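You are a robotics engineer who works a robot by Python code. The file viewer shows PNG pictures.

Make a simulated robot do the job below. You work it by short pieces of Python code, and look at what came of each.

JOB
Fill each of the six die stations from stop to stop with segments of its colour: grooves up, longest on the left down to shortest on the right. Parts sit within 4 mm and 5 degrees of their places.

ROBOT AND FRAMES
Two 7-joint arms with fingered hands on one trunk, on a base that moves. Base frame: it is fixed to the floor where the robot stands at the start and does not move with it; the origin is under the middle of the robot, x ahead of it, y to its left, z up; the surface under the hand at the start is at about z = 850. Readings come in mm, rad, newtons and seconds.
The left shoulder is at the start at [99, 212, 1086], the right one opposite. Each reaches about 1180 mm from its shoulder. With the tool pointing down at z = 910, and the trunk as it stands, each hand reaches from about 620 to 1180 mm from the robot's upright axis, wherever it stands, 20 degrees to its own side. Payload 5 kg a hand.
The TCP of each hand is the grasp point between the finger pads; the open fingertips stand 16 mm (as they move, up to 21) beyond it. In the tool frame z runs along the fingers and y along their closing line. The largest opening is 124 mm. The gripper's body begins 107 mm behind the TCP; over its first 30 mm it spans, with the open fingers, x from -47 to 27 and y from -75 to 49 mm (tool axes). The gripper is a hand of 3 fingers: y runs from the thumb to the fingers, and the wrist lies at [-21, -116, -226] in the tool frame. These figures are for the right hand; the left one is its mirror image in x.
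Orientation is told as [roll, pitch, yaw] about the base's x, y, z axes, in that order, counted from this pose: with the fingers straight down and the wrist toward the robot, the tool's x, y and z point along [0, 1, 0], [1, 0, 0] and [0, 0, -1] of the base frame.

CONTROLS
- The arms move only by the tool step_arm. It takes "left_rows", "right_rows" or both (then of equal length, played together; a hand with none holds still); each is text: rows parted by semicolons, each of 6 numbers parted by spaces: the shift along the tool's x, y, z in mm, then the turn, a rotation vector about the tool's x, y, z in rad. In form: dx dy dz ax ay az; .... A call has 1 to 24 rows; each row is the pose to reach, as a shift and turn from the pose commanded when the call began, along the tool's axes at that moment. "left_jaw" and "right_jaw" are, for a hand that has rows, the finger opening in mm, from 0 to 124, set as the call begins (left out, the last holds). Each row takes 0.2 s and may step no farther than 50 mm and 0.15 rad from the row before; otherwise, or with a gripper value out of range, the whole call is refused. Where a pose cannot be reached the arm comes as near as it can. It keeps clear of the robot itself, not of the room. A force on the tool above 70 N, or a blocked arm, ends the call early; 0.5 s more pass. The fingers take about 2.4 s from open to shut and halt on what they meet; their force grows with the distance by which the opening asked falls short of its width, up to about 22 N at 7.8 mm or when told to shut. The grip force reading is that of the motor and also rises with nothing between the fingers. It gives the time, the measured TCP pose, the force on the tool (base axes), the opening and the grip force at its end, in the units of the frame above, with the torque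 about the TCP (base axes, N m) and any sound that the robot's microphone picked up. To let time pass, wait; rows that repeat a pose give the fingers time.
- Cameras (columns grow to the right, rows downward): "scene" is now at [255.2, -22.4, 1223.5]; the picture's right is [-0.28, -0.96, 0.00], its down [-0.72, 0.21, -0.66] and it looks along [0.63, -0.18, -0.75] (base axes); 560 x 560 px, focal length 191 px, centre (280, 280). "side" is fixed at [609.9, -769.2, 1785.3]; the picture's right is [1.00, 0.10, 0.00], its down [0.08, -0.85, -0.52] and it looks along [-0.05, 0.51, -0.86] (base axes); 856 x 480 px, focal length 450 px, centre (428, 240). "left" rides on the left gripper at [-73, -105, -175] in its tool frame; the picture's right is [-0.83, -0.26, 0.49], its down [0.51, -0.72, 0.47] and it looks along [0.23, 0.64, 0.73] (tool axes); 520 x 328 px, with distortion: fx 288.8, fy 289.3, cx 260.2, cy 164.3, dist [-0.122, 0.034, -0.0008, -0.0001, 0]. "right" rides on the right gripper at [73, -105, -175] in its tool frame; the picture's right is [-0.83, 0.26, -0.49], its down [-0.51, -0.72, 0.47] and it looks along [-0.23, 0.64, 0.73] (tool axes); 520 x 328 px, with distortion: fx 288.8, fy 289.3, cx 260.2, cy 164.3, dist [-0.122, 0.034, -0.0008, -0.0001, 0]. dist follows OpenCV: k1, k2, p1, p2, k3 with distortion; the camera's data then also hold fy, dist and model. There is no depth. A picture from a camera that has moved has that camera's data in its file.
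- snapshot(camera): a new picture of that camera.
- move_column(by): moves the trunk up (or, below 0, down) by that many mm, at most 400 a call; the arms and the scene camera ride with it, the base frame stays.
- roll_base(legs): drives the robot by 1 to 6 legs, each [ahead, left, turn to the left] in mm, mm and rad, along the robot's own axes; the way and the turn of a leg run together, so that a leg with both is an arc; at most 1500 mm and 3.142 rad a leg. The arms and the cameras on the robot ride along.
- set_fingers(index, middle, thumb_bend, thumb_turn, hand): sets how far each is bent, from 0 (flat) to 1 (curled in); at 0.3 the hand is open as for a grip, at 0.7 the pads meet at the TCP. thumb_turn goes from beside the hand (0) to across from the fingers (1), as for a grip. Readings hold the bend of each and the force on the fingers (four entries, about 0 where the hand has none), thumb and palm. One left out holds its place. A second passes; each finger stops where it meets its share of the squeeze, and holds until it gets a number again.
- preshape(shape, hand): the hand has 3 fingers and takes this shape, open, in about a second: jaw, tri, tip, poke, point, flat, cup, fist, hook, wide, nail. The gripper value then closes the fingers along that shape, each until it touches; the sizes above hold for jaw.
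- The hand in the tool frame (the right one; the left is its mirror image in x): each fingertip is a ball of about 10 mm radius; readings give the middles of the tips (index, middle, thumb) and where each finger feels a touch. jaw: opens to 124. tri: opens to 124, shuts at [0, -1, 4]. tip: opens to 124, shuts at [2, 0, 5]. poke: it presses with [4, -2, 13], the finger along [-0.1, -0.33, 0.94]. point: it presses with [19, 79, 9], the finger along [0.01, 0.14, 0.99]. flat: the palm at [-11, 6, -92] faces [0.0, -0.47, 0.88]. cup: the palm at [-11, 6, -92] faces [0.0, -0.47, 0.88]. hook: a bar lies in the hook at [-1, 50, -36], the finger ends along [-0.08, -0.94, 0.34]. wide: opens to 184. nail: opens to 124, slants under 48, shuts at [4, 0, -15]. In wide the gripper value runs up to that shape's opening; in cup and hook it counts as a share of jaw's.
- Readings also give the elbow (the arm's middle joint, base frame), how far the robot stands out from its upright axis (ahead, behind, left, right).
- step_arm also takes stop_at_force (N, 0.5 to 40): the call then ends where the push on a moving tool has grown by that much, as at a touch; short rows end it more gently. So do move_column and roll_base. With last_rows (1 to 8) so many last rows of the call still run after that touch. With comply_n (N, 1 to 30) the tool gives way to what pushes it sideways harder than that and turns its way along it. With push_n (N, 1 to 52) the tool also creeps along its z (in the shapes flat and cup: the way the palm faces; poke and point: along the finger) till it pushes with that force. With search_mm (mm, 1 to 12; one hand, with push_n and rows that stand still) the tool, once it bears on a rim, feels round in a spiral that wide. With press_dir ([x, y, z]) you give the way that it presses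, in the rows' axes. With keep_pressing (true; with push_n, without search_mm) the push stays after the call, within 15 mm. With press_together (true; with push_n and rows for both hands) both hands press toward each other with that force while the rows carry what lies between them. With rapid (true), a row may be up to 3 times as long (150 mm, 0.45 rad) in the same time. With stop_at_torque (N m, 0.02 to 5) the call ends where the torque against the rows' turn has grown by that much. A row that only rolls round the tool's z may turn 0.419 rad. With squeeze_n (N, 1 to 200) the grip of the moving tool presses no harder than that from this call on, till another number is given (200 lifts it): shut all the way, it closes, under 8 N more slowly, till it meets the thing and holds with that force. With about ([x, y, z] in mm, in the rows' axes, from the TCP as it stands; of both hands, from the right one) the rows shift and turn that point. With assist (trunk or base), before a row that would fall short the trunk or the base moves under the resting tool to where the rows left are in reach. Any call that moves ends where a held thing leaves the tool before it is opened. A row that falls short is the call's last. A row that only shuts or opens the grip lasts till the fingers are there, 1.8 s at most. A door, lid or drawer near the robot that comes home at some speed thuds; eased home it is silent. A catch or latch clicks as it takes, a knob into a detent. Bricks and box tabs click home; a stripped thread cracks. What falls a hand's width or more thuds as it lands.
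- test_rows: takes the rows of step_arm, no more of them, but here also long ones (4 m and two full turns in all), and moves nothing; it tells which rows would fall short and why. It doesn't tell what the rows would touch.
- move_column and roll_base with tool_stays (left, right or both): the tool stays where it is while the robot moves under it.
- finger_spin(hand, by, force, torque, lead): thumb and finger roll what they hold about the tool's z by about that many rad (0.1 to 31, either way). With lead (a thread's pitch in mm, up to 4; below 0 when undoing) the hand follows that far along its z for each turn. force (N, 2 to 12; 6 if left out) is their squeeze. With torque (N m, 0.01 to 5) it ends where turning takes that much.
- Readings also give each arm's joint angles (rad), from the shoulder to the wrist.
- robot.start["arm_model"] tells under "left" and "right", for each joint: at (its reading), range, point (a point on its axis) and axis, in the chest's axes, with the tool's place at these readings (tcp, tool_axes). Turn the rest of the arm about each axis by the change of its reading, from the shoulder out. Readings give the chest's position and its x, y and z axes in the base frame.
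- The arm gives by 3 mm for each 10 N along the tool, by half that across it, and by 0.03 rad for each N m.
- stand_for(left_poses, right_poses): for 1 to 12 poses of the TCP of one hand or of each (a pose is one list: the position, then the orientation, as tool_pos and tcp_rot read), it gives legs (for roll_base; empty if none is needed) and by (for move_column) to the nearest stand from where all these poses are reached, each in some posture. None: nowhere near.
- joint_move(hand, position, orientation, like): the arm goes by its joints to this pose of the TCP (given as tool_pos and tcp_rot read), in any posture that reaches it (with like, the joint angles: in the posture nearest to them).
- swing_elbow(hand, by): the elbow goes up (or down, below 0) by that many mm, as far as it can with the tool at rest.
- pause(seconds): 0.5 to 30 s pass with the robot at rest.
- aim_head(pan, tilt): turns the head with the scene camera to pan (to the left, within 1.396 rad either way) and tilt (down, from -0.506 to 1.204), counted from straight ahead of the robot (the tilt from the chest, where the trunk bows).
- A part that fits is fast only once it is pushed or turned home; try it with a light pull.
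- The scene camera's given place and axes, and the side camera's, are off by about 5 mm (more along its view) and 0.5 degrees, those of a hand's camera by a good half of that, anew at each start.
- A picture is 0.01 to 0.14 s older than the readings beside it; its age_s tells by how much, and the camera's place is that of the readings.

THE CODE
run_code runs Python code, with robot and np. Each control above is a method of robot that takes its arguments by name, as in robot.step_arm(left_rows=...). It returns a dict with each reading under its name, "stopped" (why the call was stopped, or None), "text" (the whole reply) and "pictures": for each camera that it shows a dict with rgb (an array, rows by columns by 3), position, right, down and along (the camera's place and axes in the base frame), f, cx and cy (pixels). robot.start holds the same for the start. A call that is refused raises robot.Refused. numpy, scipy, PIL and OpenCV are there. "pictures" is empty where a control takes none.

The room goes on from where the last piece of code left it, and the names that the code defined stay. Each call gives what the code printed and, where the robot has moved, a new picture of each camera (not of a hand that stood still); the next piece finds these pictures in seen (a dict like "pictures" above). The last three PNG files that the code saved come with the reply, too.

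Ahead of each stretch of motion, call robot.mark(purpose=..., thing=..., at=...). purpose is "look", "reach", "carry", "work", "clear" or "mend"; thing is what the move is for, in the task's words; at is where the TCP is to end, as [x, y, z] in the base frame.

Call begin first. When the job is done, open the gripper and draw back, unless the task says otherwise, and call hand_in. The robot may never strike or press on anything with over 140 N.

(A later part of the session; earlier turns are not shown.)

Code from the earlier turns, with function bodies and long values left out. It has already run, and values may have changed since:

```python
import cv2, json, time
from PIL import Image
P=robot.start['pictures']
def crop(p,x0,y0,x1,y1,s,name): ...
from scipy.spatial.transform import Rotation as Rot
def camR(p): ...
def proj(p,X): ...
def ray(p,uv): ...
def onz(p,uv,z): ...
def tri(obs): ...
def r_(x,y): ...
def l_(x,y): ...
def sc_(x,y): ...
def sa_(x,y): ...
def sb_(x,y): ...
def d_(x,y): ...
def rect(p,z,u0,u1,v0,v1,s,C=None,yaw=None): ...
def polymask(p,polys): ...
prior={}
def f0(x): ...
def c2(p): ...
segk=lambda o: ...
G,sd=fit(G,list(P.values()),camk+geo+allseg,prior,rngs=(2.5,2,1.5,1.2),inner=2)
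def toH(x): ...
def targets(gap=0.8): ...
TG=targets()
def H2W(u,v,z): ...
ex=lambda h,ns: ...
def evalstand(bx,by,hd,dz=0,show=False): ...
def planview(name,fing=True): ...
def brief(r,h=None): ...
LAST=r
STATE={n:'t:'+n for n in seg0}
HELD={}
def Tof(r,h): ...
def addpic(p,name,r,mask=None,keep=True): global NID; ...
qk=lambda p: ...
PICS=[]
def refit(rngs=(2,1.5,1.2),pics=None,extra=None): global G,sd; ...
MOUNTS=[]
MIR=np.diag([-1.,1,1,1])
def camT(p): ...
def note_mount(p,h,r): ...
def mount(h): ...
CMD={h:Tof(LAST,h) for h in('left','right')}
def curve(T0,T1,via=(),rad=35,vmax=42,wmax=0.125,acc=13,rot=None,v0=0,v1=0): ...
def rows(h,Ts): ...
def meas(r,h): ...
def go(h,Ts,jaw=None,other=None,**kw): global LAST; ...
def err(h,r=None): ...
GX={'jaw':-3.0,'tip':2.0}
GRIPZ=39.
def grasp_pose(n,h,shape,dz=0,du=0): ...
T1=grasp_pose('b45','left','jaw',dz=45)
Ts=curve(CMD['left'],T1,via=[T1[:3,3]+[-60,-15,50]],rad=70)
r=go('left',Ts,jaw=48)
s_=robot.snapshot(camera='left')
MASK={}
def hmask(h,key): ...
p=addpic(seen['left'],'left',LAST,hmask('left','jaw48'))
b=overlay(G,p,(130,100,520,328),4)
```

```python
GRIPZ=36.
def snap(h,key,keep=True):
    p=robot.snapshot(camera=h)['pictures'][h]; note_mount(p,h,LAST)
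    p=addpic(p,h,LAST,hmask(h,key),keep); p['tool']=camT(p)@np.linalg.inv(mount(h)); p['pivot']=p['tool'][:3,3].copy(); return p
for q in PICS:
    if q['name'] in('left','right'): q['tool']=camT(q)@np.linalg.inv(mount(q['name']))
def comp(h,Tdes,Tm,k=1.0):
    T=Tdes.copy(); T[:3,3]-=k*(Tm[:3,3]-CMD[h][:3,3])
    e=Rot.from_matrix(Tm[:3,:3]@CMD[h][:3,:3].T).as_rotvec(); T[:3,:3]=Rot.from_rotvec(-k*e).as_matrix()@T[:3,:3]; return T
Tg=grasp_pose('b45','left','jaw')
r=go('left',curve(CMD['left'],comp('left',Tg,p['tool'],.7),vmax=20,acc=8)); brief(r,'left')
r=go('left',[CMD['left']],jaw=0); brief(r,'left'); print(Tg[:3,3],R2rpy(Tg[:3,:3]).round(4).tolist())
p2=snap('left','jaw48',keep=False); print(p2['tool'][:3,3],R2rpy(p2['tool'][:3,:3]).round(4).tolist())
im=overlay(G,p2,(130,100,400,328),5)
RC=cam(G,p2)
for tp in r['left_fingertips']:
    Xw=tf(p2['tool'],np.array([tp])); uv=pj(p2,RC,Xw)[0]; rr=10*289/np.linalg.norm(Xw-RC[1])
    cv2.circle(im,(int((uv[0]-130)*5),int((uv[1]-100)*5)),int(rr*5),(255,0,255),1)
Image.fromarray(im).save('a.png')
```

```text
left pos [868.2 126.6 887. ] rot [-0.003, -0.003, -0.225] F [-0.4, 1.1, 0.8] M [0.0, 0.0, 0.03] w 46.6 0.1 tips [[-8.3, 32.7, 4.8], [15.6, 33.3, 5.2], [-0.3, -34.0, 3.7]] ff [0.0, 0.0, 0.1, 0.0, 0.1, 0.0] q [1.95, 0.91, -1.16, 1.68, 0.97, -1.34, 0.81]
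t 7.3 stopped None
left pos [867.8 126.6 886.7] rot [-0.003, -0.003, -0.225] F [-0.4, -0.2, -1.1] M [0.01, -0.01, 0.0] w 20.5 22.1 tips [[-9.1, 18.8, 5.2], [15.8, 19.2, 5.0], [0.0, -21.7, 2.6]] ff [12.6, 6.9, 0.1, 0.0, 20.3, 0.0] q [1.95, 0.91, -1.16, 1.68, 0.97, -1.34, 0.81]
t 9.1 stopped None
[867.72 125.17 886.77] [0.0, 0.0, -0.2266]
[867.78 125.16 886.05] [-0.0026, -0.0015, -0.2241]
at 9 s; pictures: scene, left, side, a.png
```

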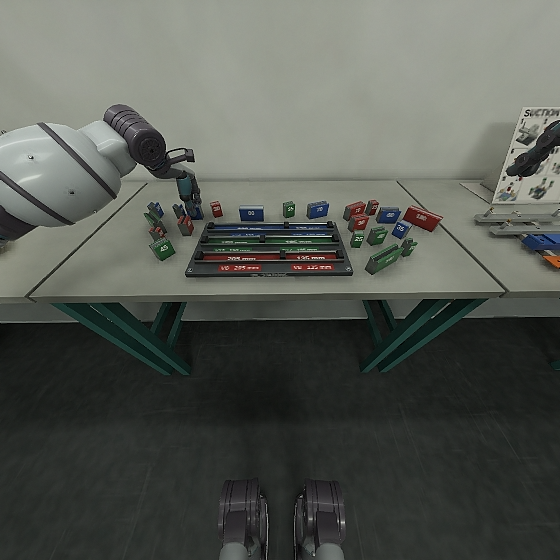

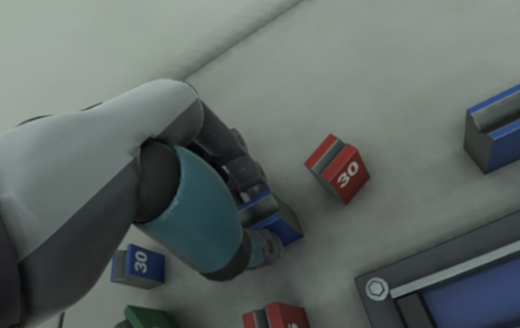

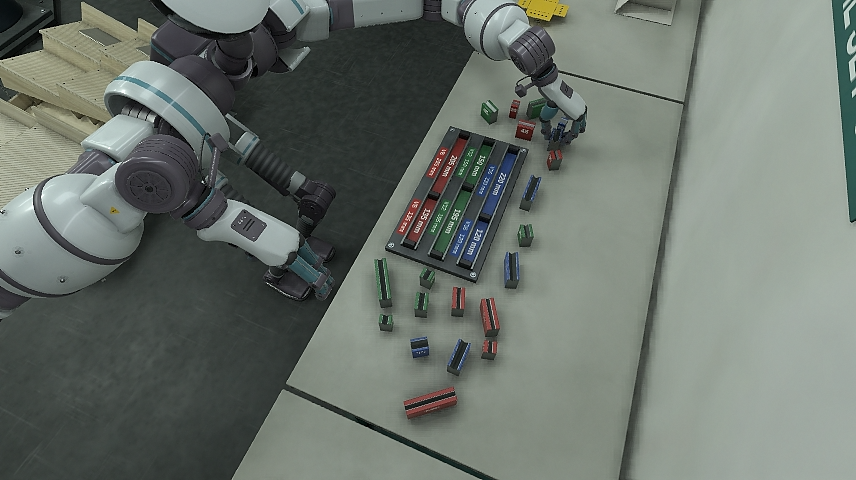

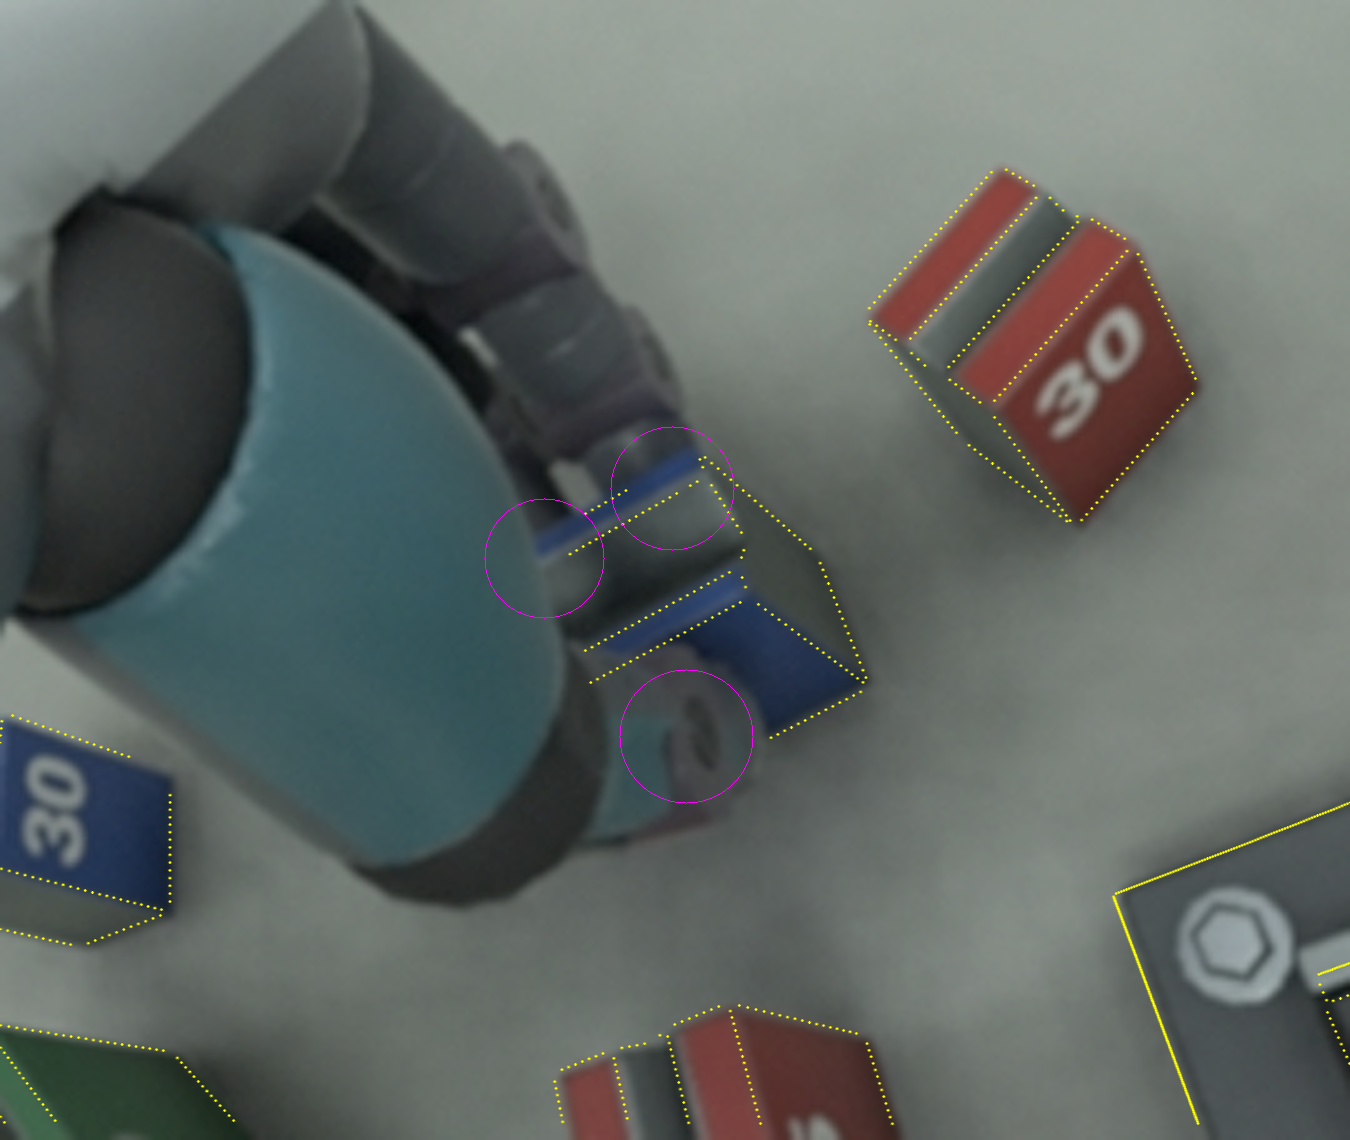

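```python
MASK['jawshut']=[[(0,100),(180,70),(240,126),(268,168),(271,188),(238,205),(240,212),(244,228),(268,227),(283,240),(285,258),(272,268),(248,272),(222,285),(198,277),(130,228),(100,280),(50,328),(0,328)]]
def to_held(n,h,Ttool):
    o='h:'+n; A=np.diag([-1.,1,-1,1]); Z=np.eye(4); Z[2,3]=22.
    T=A@np.linalg.inv(Ttool)@obj_T(G,STATE[n])@Z; rv=1000*Rot.from_matrix(T[:3,:3]).as_rotvec()
    for k,v,s in zip(('x','y','z','rx','ry','a'),[*T[:3,3],*rv],(1.5,1.5,1.0,30,30,30)): G[o+k]=float(v); prior[o+k]=(float(v),s)
    STATE[n]=o; HELD[o]=h
hk=lambda n:['h:'+n+k for k in('x','y','z','rx','ry','a')]
to_held('b45','left',p2['tool'])
pc=snap('left','jawshut',keep=False)
print(np.array([G[k] for k in hk('b45')]))
G2,sd2=fit(G,[pc],hk('b45')+qk(pc),prior,rngs=(3,2,1.2))
print(np.array([G2[k] for k in hk('b45')]),np.array([sd2[k] for k in hk('b45')]),np.array([G2[k] for k in qk(pc)]))
a=overlay(G2,pc,(215,125,385,275),8,'a.png')
pr=dict(prior); pr['W']=(26,3); pr['H']=(44,3)
G3,sd3=fit(G,[p,pc],['W','H']+segk('t:r30')+segk('t:b30')+segk('t:b80')+qk(p)+qk(pc),pr,rngs=(2,1.2,1.2),objs=['t:r30','t:b30','t:b80']); print(G3['W'],G3['H'],sd3['W'],sd3['H'])
crop(pc,215,125,385,275,8,'b.png')
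```

```text
[ -3.03  -0.07 -13.27  -1.51   2.58  -2.53]
rng 3 n 1435 wmad 0.573
rng 2 n 1373 wmad 0.339
rng 1.2 n 1309 wmad 0.264
[ -2.49   0.41 -13.2   -2.76   4.27  -0.58] [ 0.41  0.63  0.89 12.9  17.61 17.81] [0.53 0.17 0.65 0.49 0.05 0.36]
rng 2 n 884 wmad 0.258
rng 1.2 n 862 wmad 0.188
rng 1.2 n 852 wmad 0.182
26.476371670859816 43.117560728320676 0.15034410012099383 0.36888816133244895
at 9 s; pictures: a.png, b.png
```

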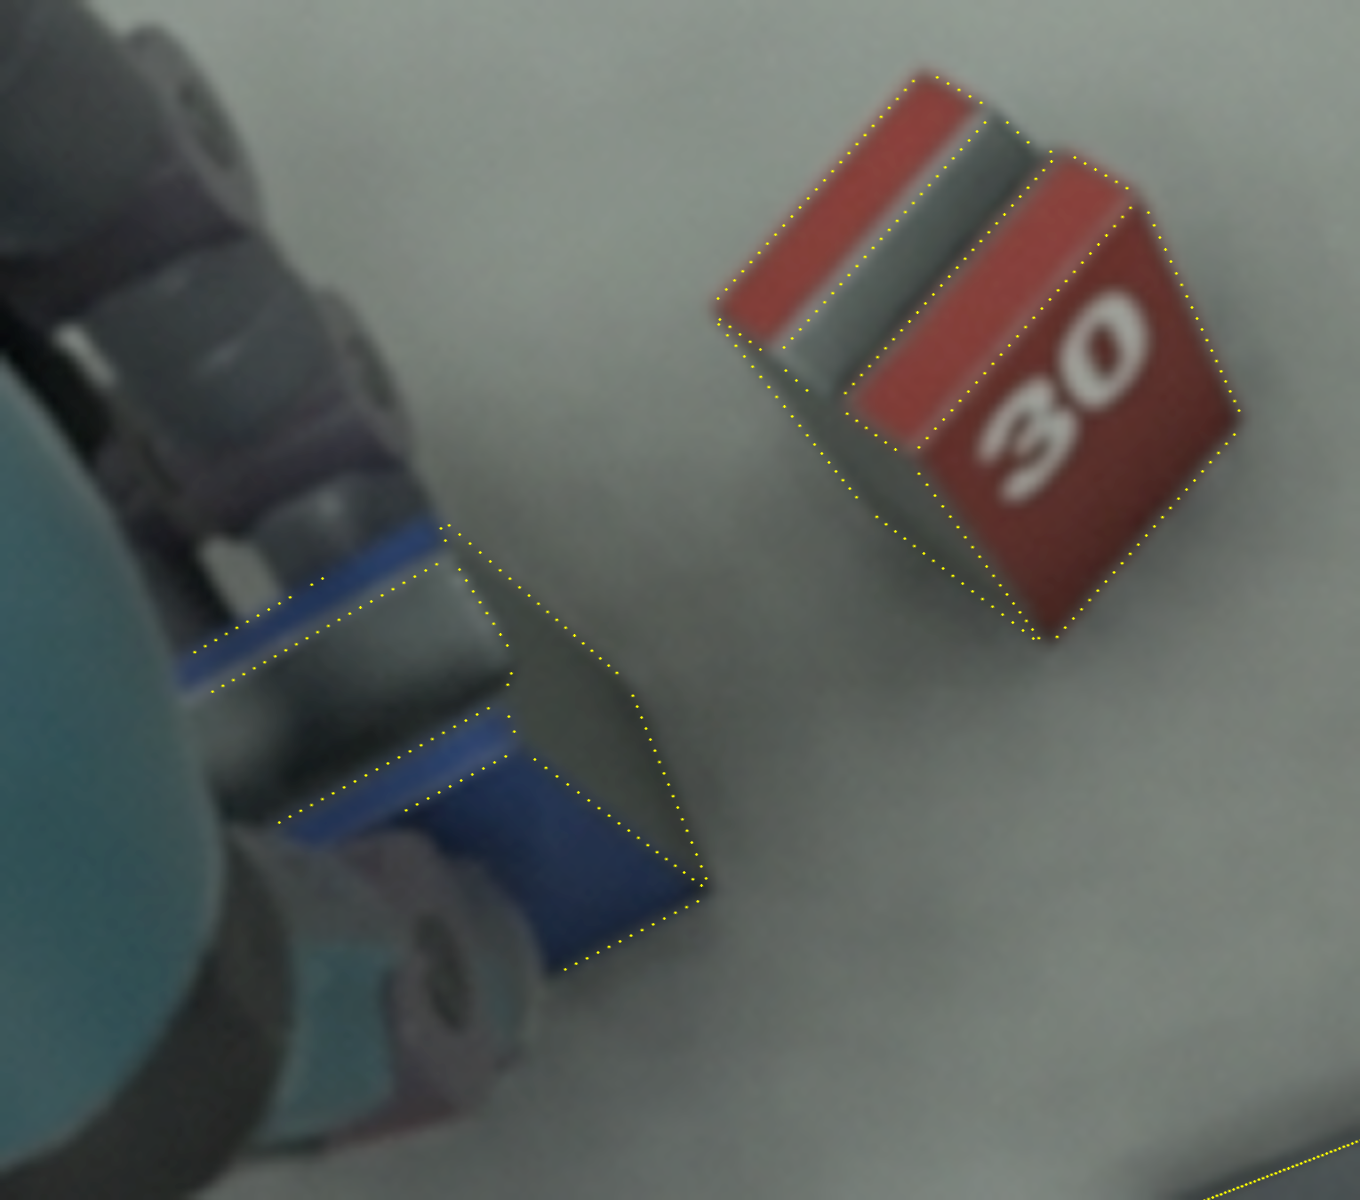

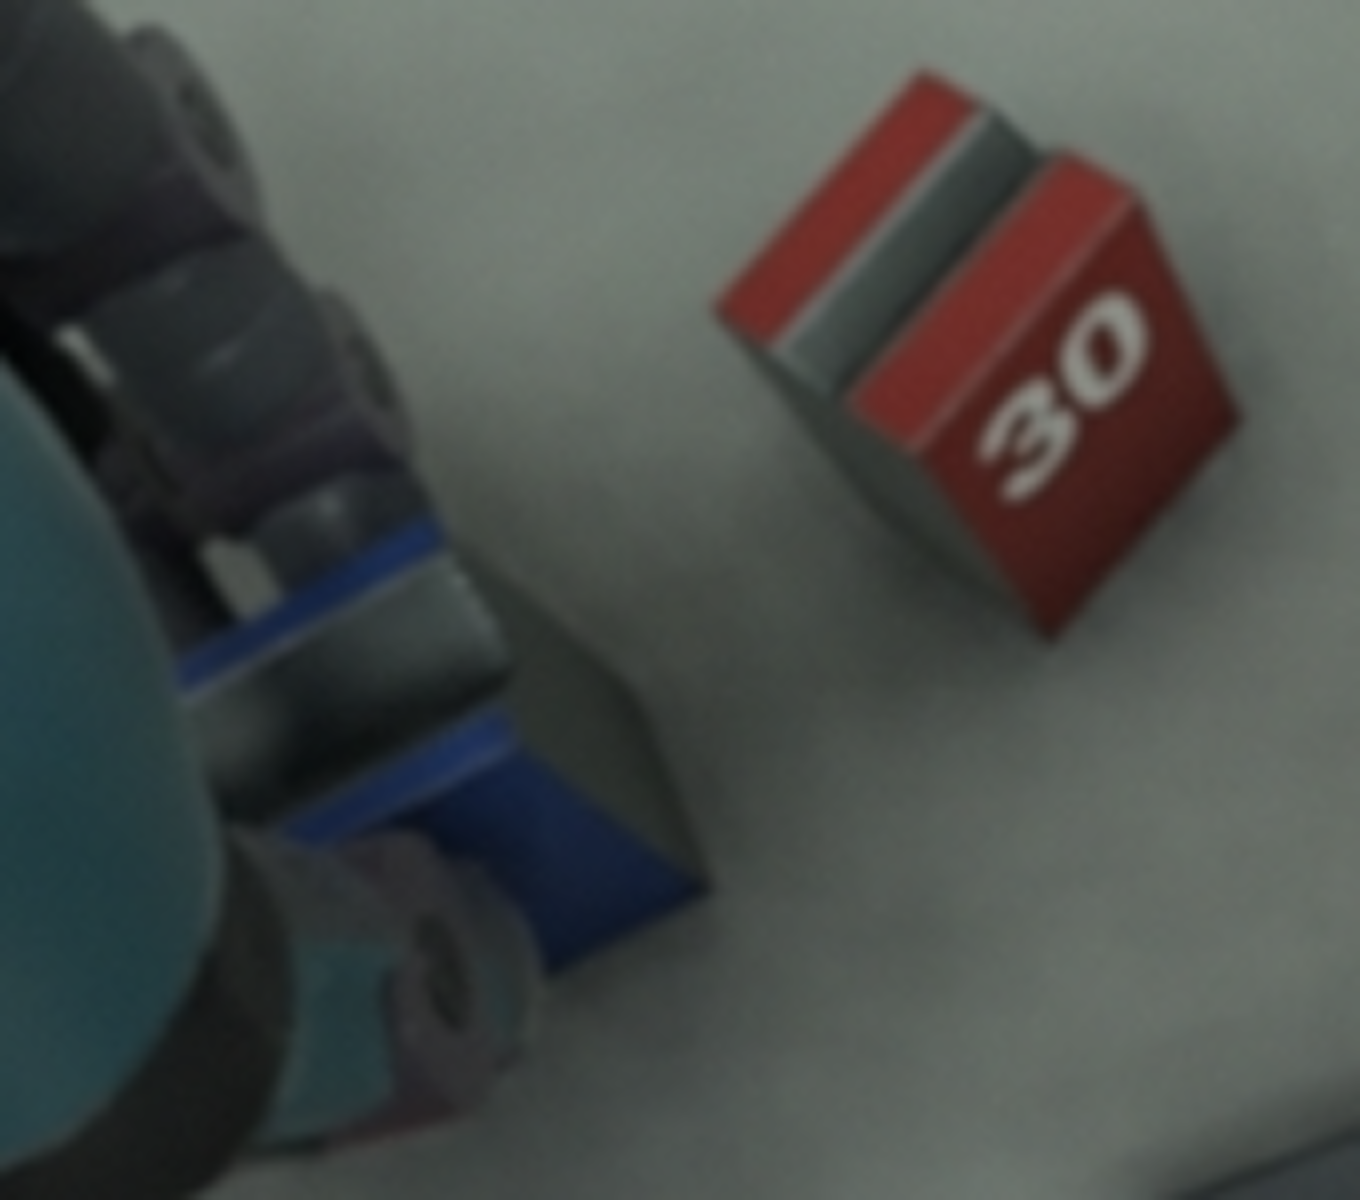

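```python
G.update({k:G2[k] for k in hk('b45')})
def boxdist(T,lo,hi,X):
    x=tf(np.linalg.inv(T),X); d=np.maximum(np.array(lo)-x,x-np.array(hi)); return np.linalg.norm(np.maximum(d,0),axis=1)+np.minimum(d.max(1),0)
def clearance(h,Ts,opening,held=None,skip=(),shape='jaw',holder=True):
    sx=1 if h=='right' else -1; y=opening/2+10
    xs=(8.5,-16) if shape=='jaw' else (2,)
    sph=[(0,-y,3,10),(0,-y-9,-20,12),(0,-y-16,-45,14)]+[(x*sx,y+dy,z,10.5) for x in xs for dy,z in((0,5),(10,-15),(20,-35))]
    sph=np.array(sph,float); pts_=sph[:,:3]; rad=sph[:,3]
    if held:
        L=float(held[1:])/2; g=np.array([[u,v,z] for u in np.linspace(-L,L,int(L/3)+2) for v in(-13,0,13) for z in(0,15,30,44)])
        pts_=np.r_[pts_,tf(heldT(G,'h:'+held),g)]; rad=np.r_[rad,np.zeros(len(g))]
    TT=[CMD[h]]+list(Ts); X=[];idx=[]
    for i in range(len(Ts)):
        a,b=tf(TT[i],pts_),tf(TT[i+1],pts_)
        for t in(.25,.5,.75,1): X.append(a+(b-a)*t); idx+=[i+t]*len(a)
    X=np.vstack(X); R_=np.tile(rad,len(X)//len(rad)); out=[]
    for n,o in STATE.items():
        if n==held or n in skip or o[0]=='h': continue
        L=float(n[1:])/2; d=boxdist(obj_T(G,o),(-L,-13,0),(L,13,44),X)-R_; out.append((round(float(d.min()),1),n,idx[d.argmin()]))
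    if holder:
        d=np.min([boxdist(obj_T(G,'holder'),lo,hi,X)-R_ for lo,hi in holder_model(G)[1]],0); out.append((round(float(d.min()),1),'holder',idx[d.argmin()]))
    return sorted(out)[:3]
def place_pose(n,dz=0,du=0,uv=None):
    u,v=TG[n] if uv is None else uv
    T=np.eye(4); T[:3,3]=[u+du,v,G['zp']+dz]
    return obj_T(G,'holder')@T@np.linalg.inv(heldT(G,'h:'+n))
def carry_path(h,n,dz,du=0,zb=918,rad=((22,45),(45,22))):
    T1=place_pose(n,dz,du); T0=CMD[h]; zc=zb+GRIPZ
    via=[np.r_[T0[:2,3],zc]]
    if zc-T1[2,3]>8: via.append(np.r_[T1[:2,3],zc])
    return curve(T0,T1,via=via,rad=rad[:len(via)],vmax=40,acc=12)
TG=targets()
Ts=carry_path('left','b45',26); print(len(Ts),clearance('left',Ts,22,'b45'))
robot.mark(purpose='carry',thing='blue 45 segment',at=place_pose('b45')[:3,3].round(1).tolist())
r=go('left',Ts); brief(r,'left')
```

```text
12 [(16.2, 'b20', 0.25), (16.2, 'holder', 12), (21.8, 'r45', 0.25)]
left pos [700.3 -84.3 926.2] rot [-0.007, -0.004, -0.303] F [0.2, 0.8, -3.4] M [0.0, 0.03, 0.0] w 19.7 22.0 tips [[-7.9, 19.1, 4.3], [15.8, 19.2, 5.0], [-0.2, -20.8, 2.7]] ff [12.9, 6.8, 0.1, 0.0, 19.5, 0.1] q [2.03, 0.62, -1.21, 1.92, 0.91, -1.62, 1.17]
t 11.9 stopped None
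at 12 s; pictures: scene, left, side
```

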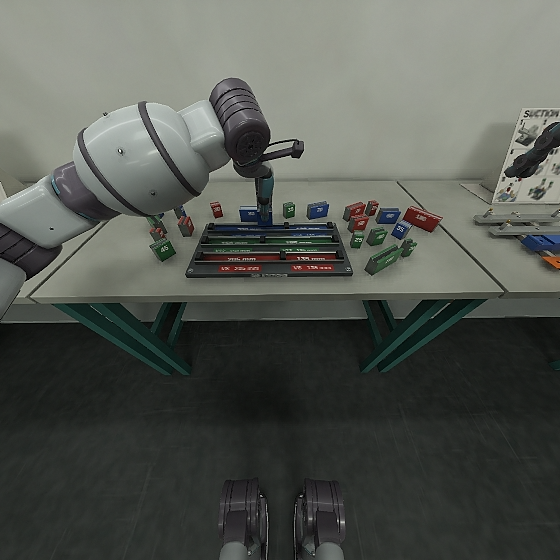

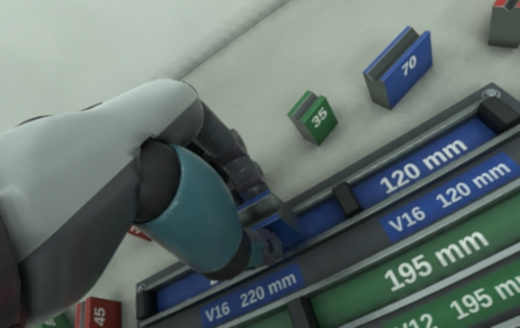

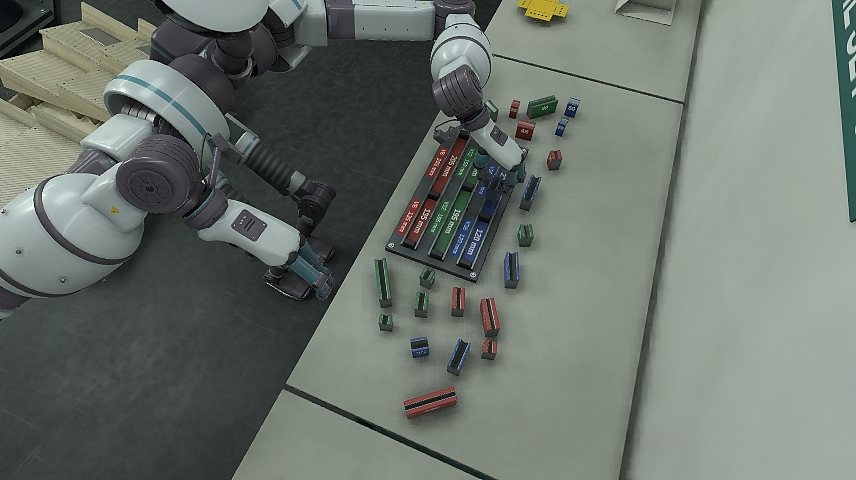

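```python
ph=snap('left','jawshut')
G2,sd2=fit(G,[ph],hk('b45')+qk(ph),prior,rngs=(4,3,2,1.2))
print(np.array([G2[k] for k in hk('b45')]),np.array([sd2[k] for k in hk('b45')]),np.array([G2[k] for k in qk(ph)]))
a=overlay(G2,ph,(200,80,520,328),5,'a.png')
crop(ph,215,160,385,280,8,'b.png')
```

```text
rng 4 n 2526 wmad 0.982
rng 3 n 2444 wmad 0.682
rng 2 n 2298 wmad 0.518
rng 1.2 n 2010 wmad 0.352
[ -2.84   0.75 -13.02  -3.21   8.64  -0.47] [ 0.45  0.79  0.9  22.18 21.39 18.35] [-0.56  0.14 -0.25  0.89  0.34 -0.68]
at 12 s; pictures: a.png, b.png
```

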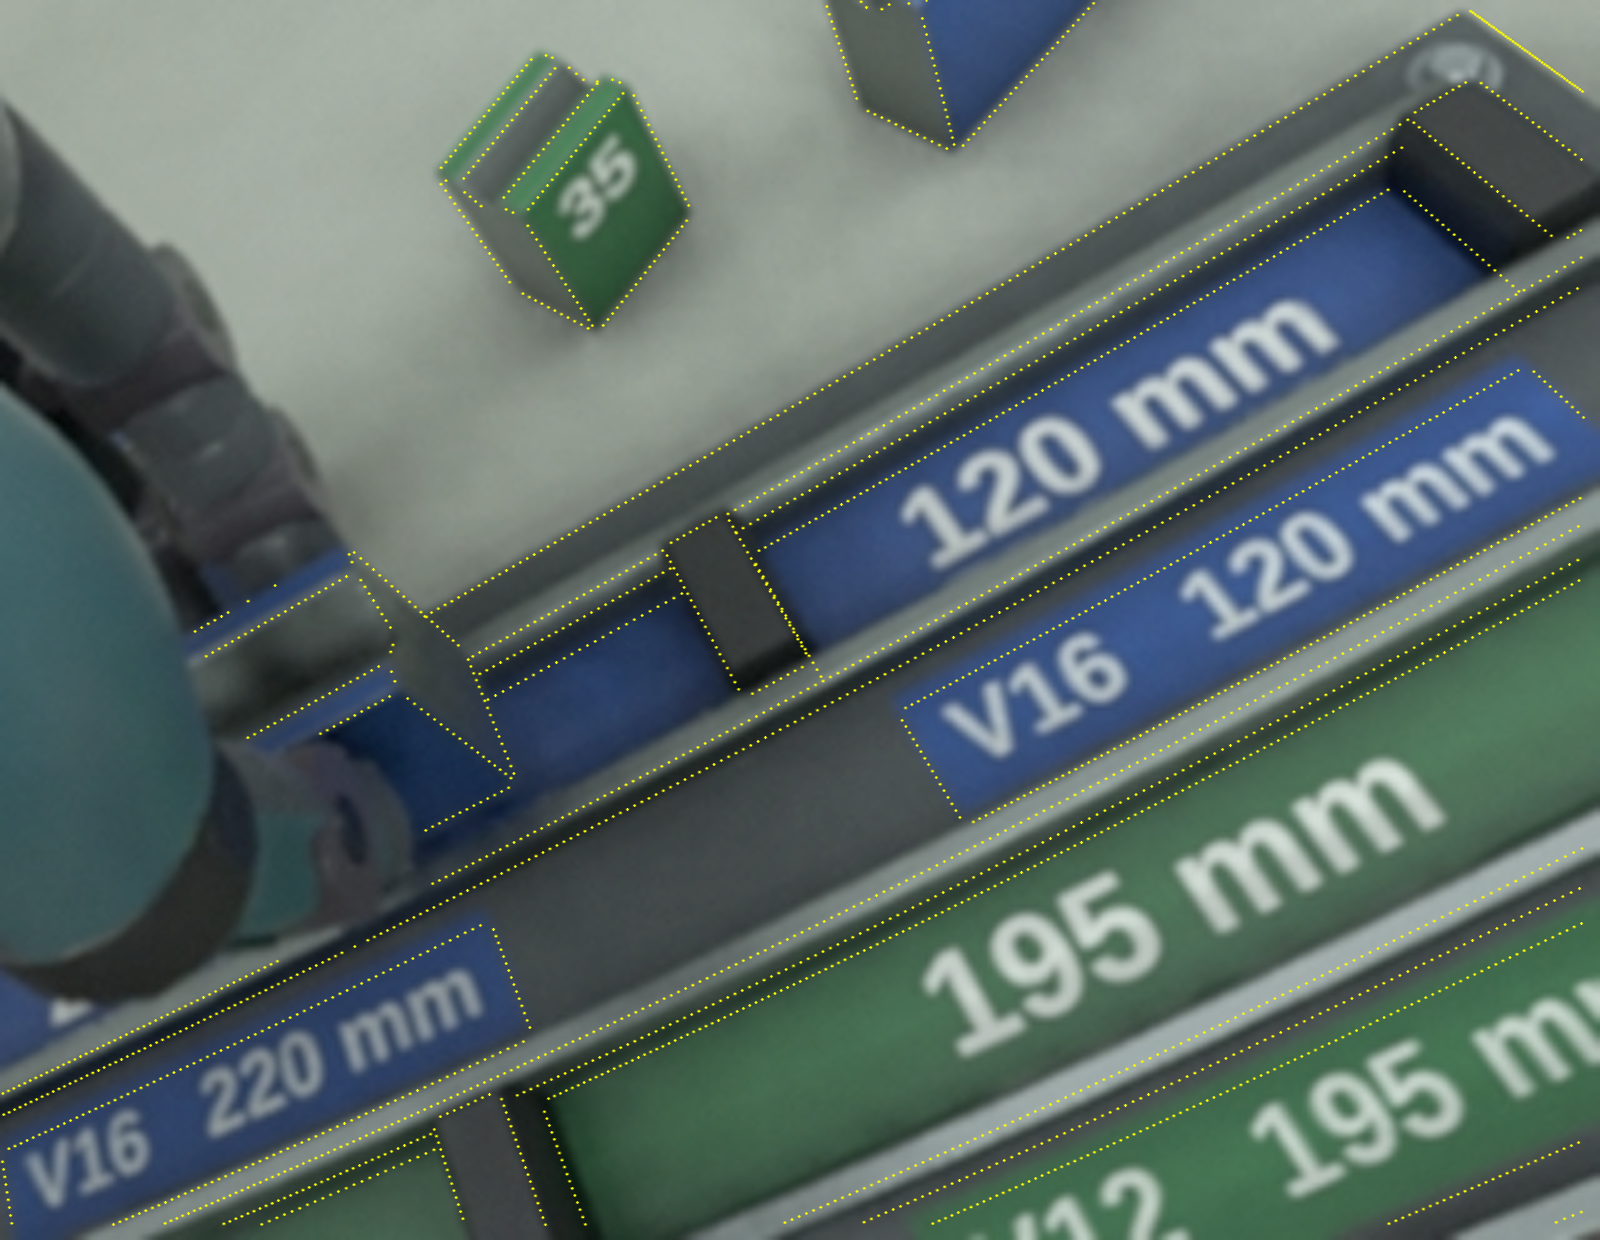

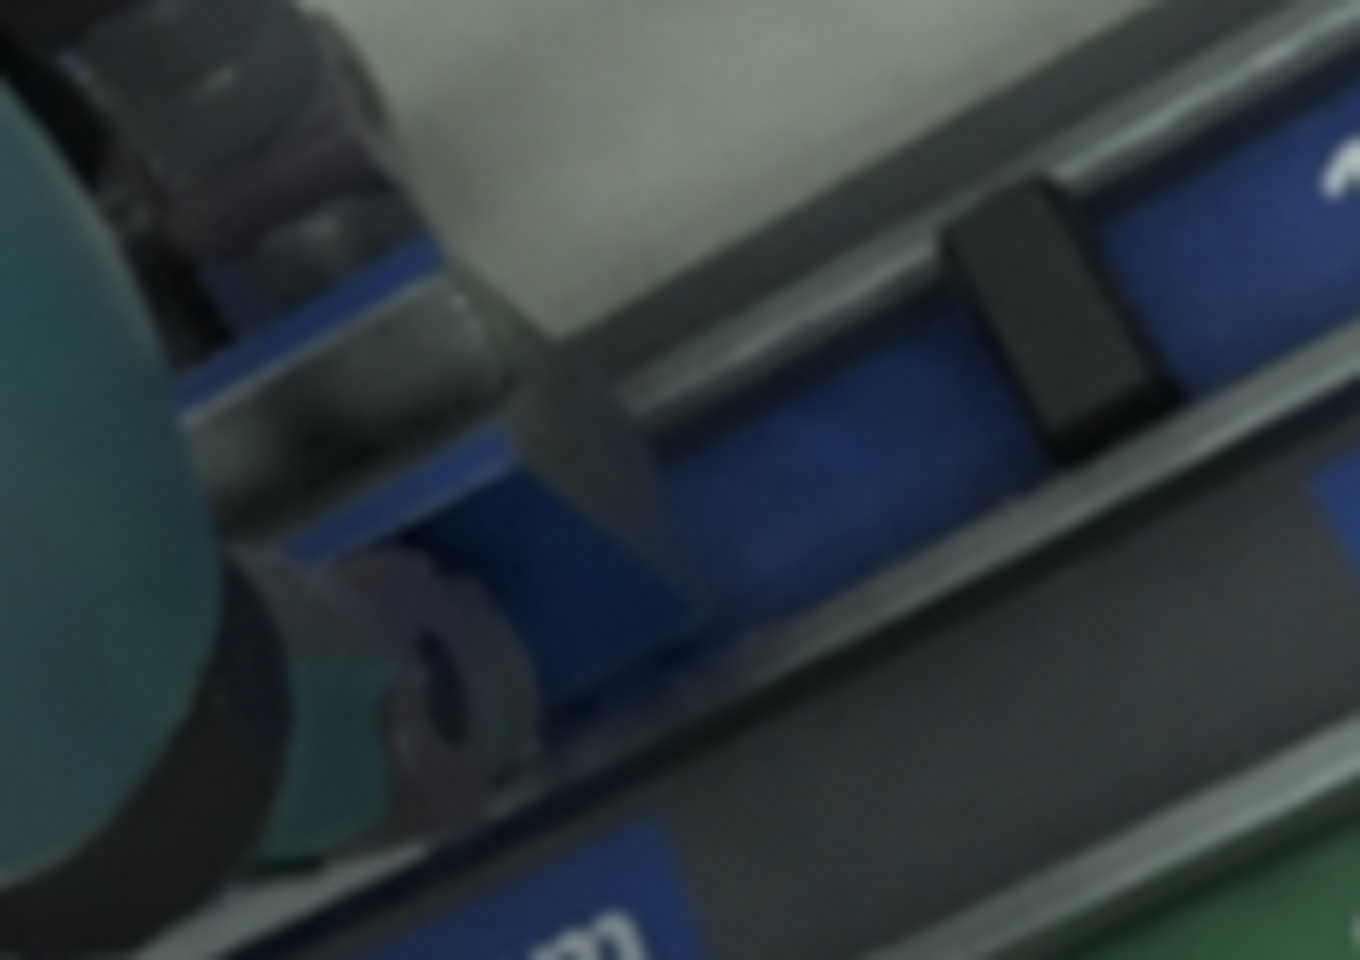

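```python
import matplotlib; matplotlib.use('Agg'); import matplotlib.pyplot as plt
G.update({k:G2[k] for k in hk('b45')})
def profile(p,u0,u1,vs):
    U,V=np.meshgrid(np.arange(u0,u1,.7),vs); W=tf(obj_T(G,'holder'),np.c_[U.ravel(),V.ravel(),np.full(U.size,G['zp'])])
    uv=(pj(p,cam(G,p),W).reshape(*U.shape,2)-.5).astype(np.float32)
    im=cv2.remap(p['rgb'].astype(np.float32),uv[...,0],uv[...,1],cv2.INTER_CUBIC)
    return np.percentile(im,30,axis=1),toH(cam(G,p)[1])
vs=np.arange(-100,125,.1)
fig,ax=plt.subplots(5,1,figsize=(18,13))
for a,(p_,u0,u1) in zip(ax,[(ph,45,55),(PICS[1],150,175),(PICS[2],-170,-140),(PICS[8],-175,-150),(PICS[7],-175,175)]):
    pr_,C=profile(p_,u0,u1,vs)
    for i,c in enumerate('rgb'): a.plot(vs,pr_[:,i],c,lw=1)
    a.set_title('%s cam v=%.1f h=%.1f'%(p_['name'],C[1],C[2]-G['zp'])); a.set_xticks(np.arange(-100,125,5)); a.grid(); a.set_xlim(-100,125)
plt.tight_layout(); plt.savefig('a.png',dpi=100); plt.close()
```

```text
Traceback (most recent call last):
  File "code22", line 2, in <module>
    import matplotlib; matplotlib.use('Agg'); import matplotlib.pyplot as plt
    ^^^^^^^^^^^^^^^^^
ModuleNotFoundError: No module named 'matplotlib'
at 12 s; pictures: none, as the robot has not moved
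```

```python
G.update({k:G2[k] for k in hk('b45')})
def profile(p,u0,u1,vs):
    U,V=np.meshgrid(np.arange(u0,u1,.7),vs); W=tf(obj_T(G,'holder'),np.c_[U.ravel(),V.ravel(),np.full(U.size,G['zp'])])
    uv=(pj(p,cam(G,p),W).reshape(*U.shape,2)-.5).astype(np.float32)
    im=cv2.remap(p['rgb'].astype(np.float32),uv[...,0],uv[...,1],cv2.INTER_CUBIC)
    return np.mean(im,axis=1),toH(cam(G,p)[1])
vs=np.arange(-100,125,.125)
ims=[]
for (p_,u0,u1) in [(ph,62,72),(PICS[1],166,180),(PICS[2],-170,-150),(PICS[8],-175,-150),(PICS[7],-175,-150),(PICS[0],-165,-145)]:
    pr_,C=profile(p_,u0,u1,vs); im=np.full((170,len(vs),3),255,np.uint8); im[:25]=np.clip(pr_*1.4,0,255)[None]
    for v in range(-100,125,5):
        x=int((v+100)*8); cv2.line(im,(x,25),(x,160),(215,215,215),1)
        if v%10==0: cv2.putText(im,str(v),(x-10,168),0,.4,(0,0,0),1)
    for i in range(3):
        cv2.polylines(im,[np.c_[np.arange(len(vs)),158-pr_[:,i]*.75].astype(np.int32)],False,tuple(int(220*(i==j)) for j in range(3)),1)
    cv2.putText(im,'%s v=%.1f h=%.1f'%(p_['name'],C[1],C[2]-G['zp']),(5,42),0,.5,(0,0,0),1); ims.append(im)
    g=np.linalg.norm(pr_[8:]-pr_[:-8],axis=1); k=[i for i in range(4,len(g)-4) if g[i]==g[i-4:i+5].max() and g[i]>4]
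    print(p_['name'],C[1].round(1),(C[2]-G['zp']).round(1),[(float(vs[i+4].round(1)),int(pr_[i+8].mean()-pr_[i].mean())) for i in k])
Image.fromarray(np.vstack(ims)).save('a.png')
```

```text
left -33.5 239.1 [(-32.4, 15), (-30.6, 15), (-29.4, 17), (-27.8, -2), (-19.5, -3), (-13.0, -1), (-10.0, -10), (-8.4, 77), (-3.9, -63), (-2.0, 3), (0.6, 2), (3.8, 37), (7.1, -16), (9.4, 34), (11.5, -20), (15.2, 10), (18.0, -45), (20.9, -2), (24.0, -9), (26.1, 8), (28.5, 56), (30.2, -15), (33.4, -38), (35.4, 4), (37.9, 2), (45.6, 2), (47.8, 3), (49.1, 3), (51.8, -11), (57.4, -5), (60.8, -10), (64.6, 47), (66.6, -13), (69.9, -24), (75.8, 2), (89.6, -2), (93.9, -7), (98.9, 16), (101.4, 26), (103.8, -18), (107.2, -13), (116.6, 22), (123.0, 2)]
right -100.0 409.0 [(-98.2, 9), (-83.8, -3), (-82.0, -7), (-80.1, 61), (-75.6, -70), (-73.2, 16), (-70.4, 4), (-47.9, -9), (-47.2, -9), (-46.5, -9), (-43.9, 64), (-39.5, -54), (-37.1, 4), (-10.6, -18), (-8.4, 57), (-3.8, -48), (-1.6, 10), (22.2, -10), (27.8, 35), (32.6, -25), (35.2, 3), (39.2, 5), (47.9, -6), (56.2, -2), (59.9, -12), (63.2, 32), (68.2, -21), (72.5, 3), (92.2, -6), (99.1, 16), (105.0, -12), (115.8, 18)]
left -172.2 391.9 [(-81.2, -7), (-78.2, 29), (-73.4, -26), (-70.4, 3), (-48.1, -5), (-42.5, 19), (-36.9, -17), (-30.9, 5), (-19.2, -6), (-10.4, -7), (-6.9, 26), (-1.2, -17), (22.8, -6), (29.0, 17), (35.1, -13), (60.1, -7), (65.0, 19), (71.1, -9), (92.9, -6), (99.6, 14), (106.5, -8), (115.1, 13)]
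left 69.6 247.6 [(65.1, 5), (69.2, 11), (71.5, 10), (92.8, -12), (96.1, 69), (97.9, -5), (101.0, -54), (103.0, 4), (104.9, 4), (115.0, -12), (116.5, 13), (120.4, 7)]
side 192.6 920.3 [(-82.2, 5), (-78.0, -9), (-72.1, 2), (-51.5, -5), (-47.6, 20), (-43.6, -20), (-40.0, 4), (-35.9, 3), (-29.4, 5), (-19.1, -5), (-12.0, 18), (-8.4, -22), (-3.4, 6), (20.6, -11), (23.9, 34), (27.1, -37), (30.2, 15), (36.4, 2), (55.6, -4), (59.1, 31), (62.5, -39), (66.2, 9), (87.9, 2), (91.2, -18), (94.8, 50), (98.1, -49), (101.4, 12), (111.5, 2), (114.4, -14), (117.5, 23), (120.6, -3)]
scene -364.2 353.2 [(-81.0, -6), (-75.2, -11), (-71.8, 39), (-67.9, -25), (-64.0, -2), (-61.5, 3), (-50.4, -1), (-46.8, -5), (-36.5, 18), (-31.0, -12), (-24.5, 4), (-20.2, -10), (-16.6, 3), (-11.4, -6), (-7.5, -4), (-0.2, 16), (5.8, -17), (10.1, 5), (16.8, 2), (22.6, -6), (28.6, -2), (35.8, 14), (42.2, -20), (47.1, 7), (54.8, 3), (59.8, -8), (64.8, 2), (68.1, -6), (72.9, 29), (78.2, -25), (83.2, 8), (94.5, -4), (105.5, 10), (106.1, 10), (111.9, -5), (117.1, 11), (122.9, -3)]
at 12 s; pictures: a.png
```

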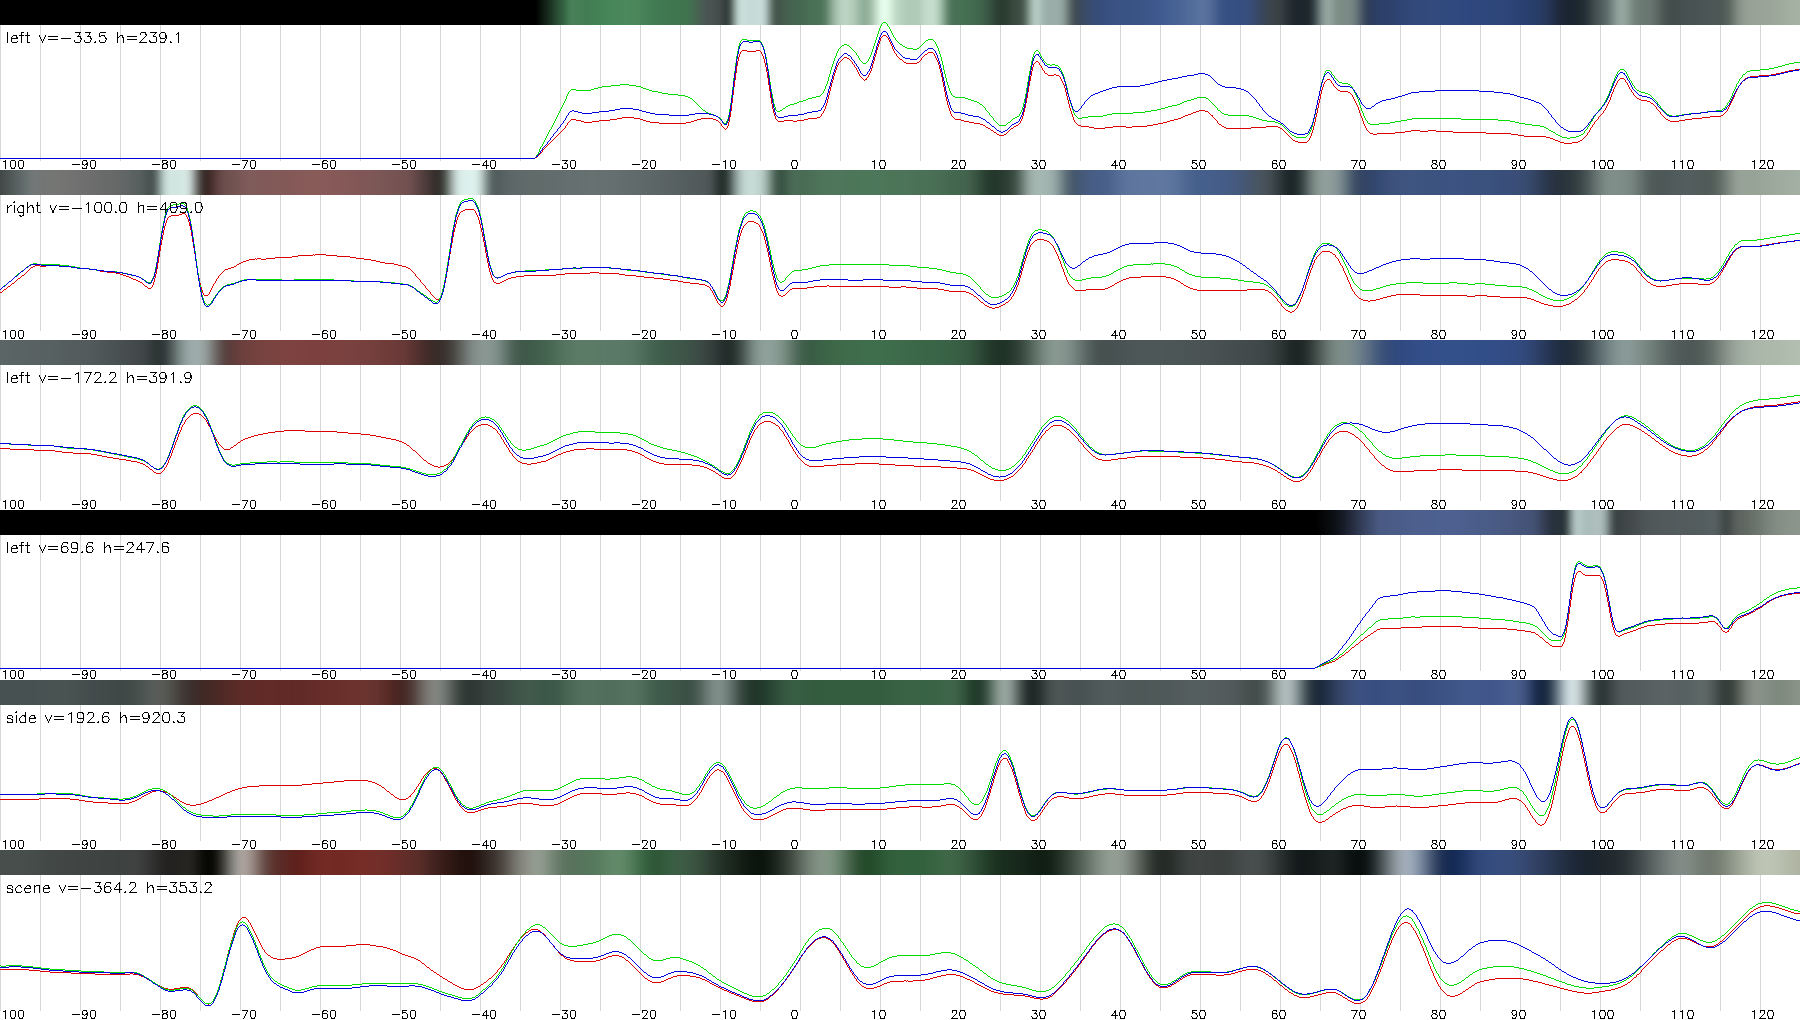

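```python
G.update(v0=9.9,pitch=70,ri=15,ro=20,rb=15,sv=15,rh=10,lv0=-45.5,lv1=-22.8,re=14,sh=18)
for k,s in dict(pitch=.3,ri=.1,ro=.1,rb=.3,sv=.3,rh=.5,lv0=2,lv1=2,re=2,sh=2,sw=.3,se=.3).items(): prior[k]=(G[k],s)
prior['zp']=(865,6)
for k in hk('b45'): prior[k]=(G[k],prior[k][1])
PICS.append(pc)
refit(rngs=(1.5,1.2,1.0,1.0))
for q in PICS:
    if q['name'] in('left','right'): print(q['name'],np.array([G[k] for k in qk(q)]))
print(np.array([G[k] for k in hk('b45')]))
a=overlay(G,ph,(200,80,520,328),5,'a.png'); overlay(G,PICS[1],(0,60,180,300),5,'b.png');
```

```text
rng 1.5 n 26363 wmad 0.316
rng 1.2 n 26456 wmad 0.254
rng 1.0 n 26422 wmad 0.25
rng 1.0 n 26282 wmad 0.249
{'hx': 624.61, 'hy': -74.47, 'hyaw': -300.17, 'z0': 850.54, 'zp': 864.56, 'pu': 214.8, 'pv0': -112.95, 'pv1': 116.64, 'pitch': 70.18, 'cl': 6.4, 'sw': 11.94, 'se': 11.88, 'ri': 15.16, 'ro': 20.02, 'rb': 14.06, 're': 13.8, 'rh': 10.66, 'sv': 14.29, 'sh': 18.93, 'lu': 55.32, 'lv0': -45.23, 'lv1': -22.86, 'W': 26.04, 'H': 44.02, 'gr': 7.97, 'gg': 11.97, 'gb': 15.96, 'dr': 3.89, 'dg': 6.08, 'db': 8.14}
{'hx': 0.92, 'hy': 0.78, 'hyaw': 1.08, 'z0': 1.28, 'zp': 1.28}
[[-3.84  0.84  6.59  0.47  4.03  2.11  1.22  1.36  1.32  2.29  1.69  1.24]
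 [-0.14  1.85 -3.34 -1.    3.12 -4.36  2.02  1.78  1.61  1.53  1.81  1.49]
 [-0.39  1.22 -3.51  1.15  1.84  0.5   0.85  0.85  1.28  1.08  0.99  1.06]
 [ 1.76  0.03  1.41 -3.99 -2.77 -0.7   1.08  0.94  1.31  1.45  1.69  1.2 ]]
right [-0.22 -0.16 -0.33 -0.73  0.72  0.49]
left [ 0.24  0.04 -0.18  0.39 -0.05  0.25]
left [ 0.08 -0.23  0.2  -0.54 -0.21 -0.51]
right [ 0.26  0.02  0.34  0.43 -1.23 -0.45]
left [-0.2   0.01 -0.18 -0.05  0.23  0.17]
left [-0.61  0.17 -0.28  0.09 -0.   -0.12]
left [0.41 0.14 0.46 0.15 0.08 0.29]
[ -2.62   0.64 -12.98  -3.74   8.71  -0.39]
at 12 s; pictures: a.png, b.png
```

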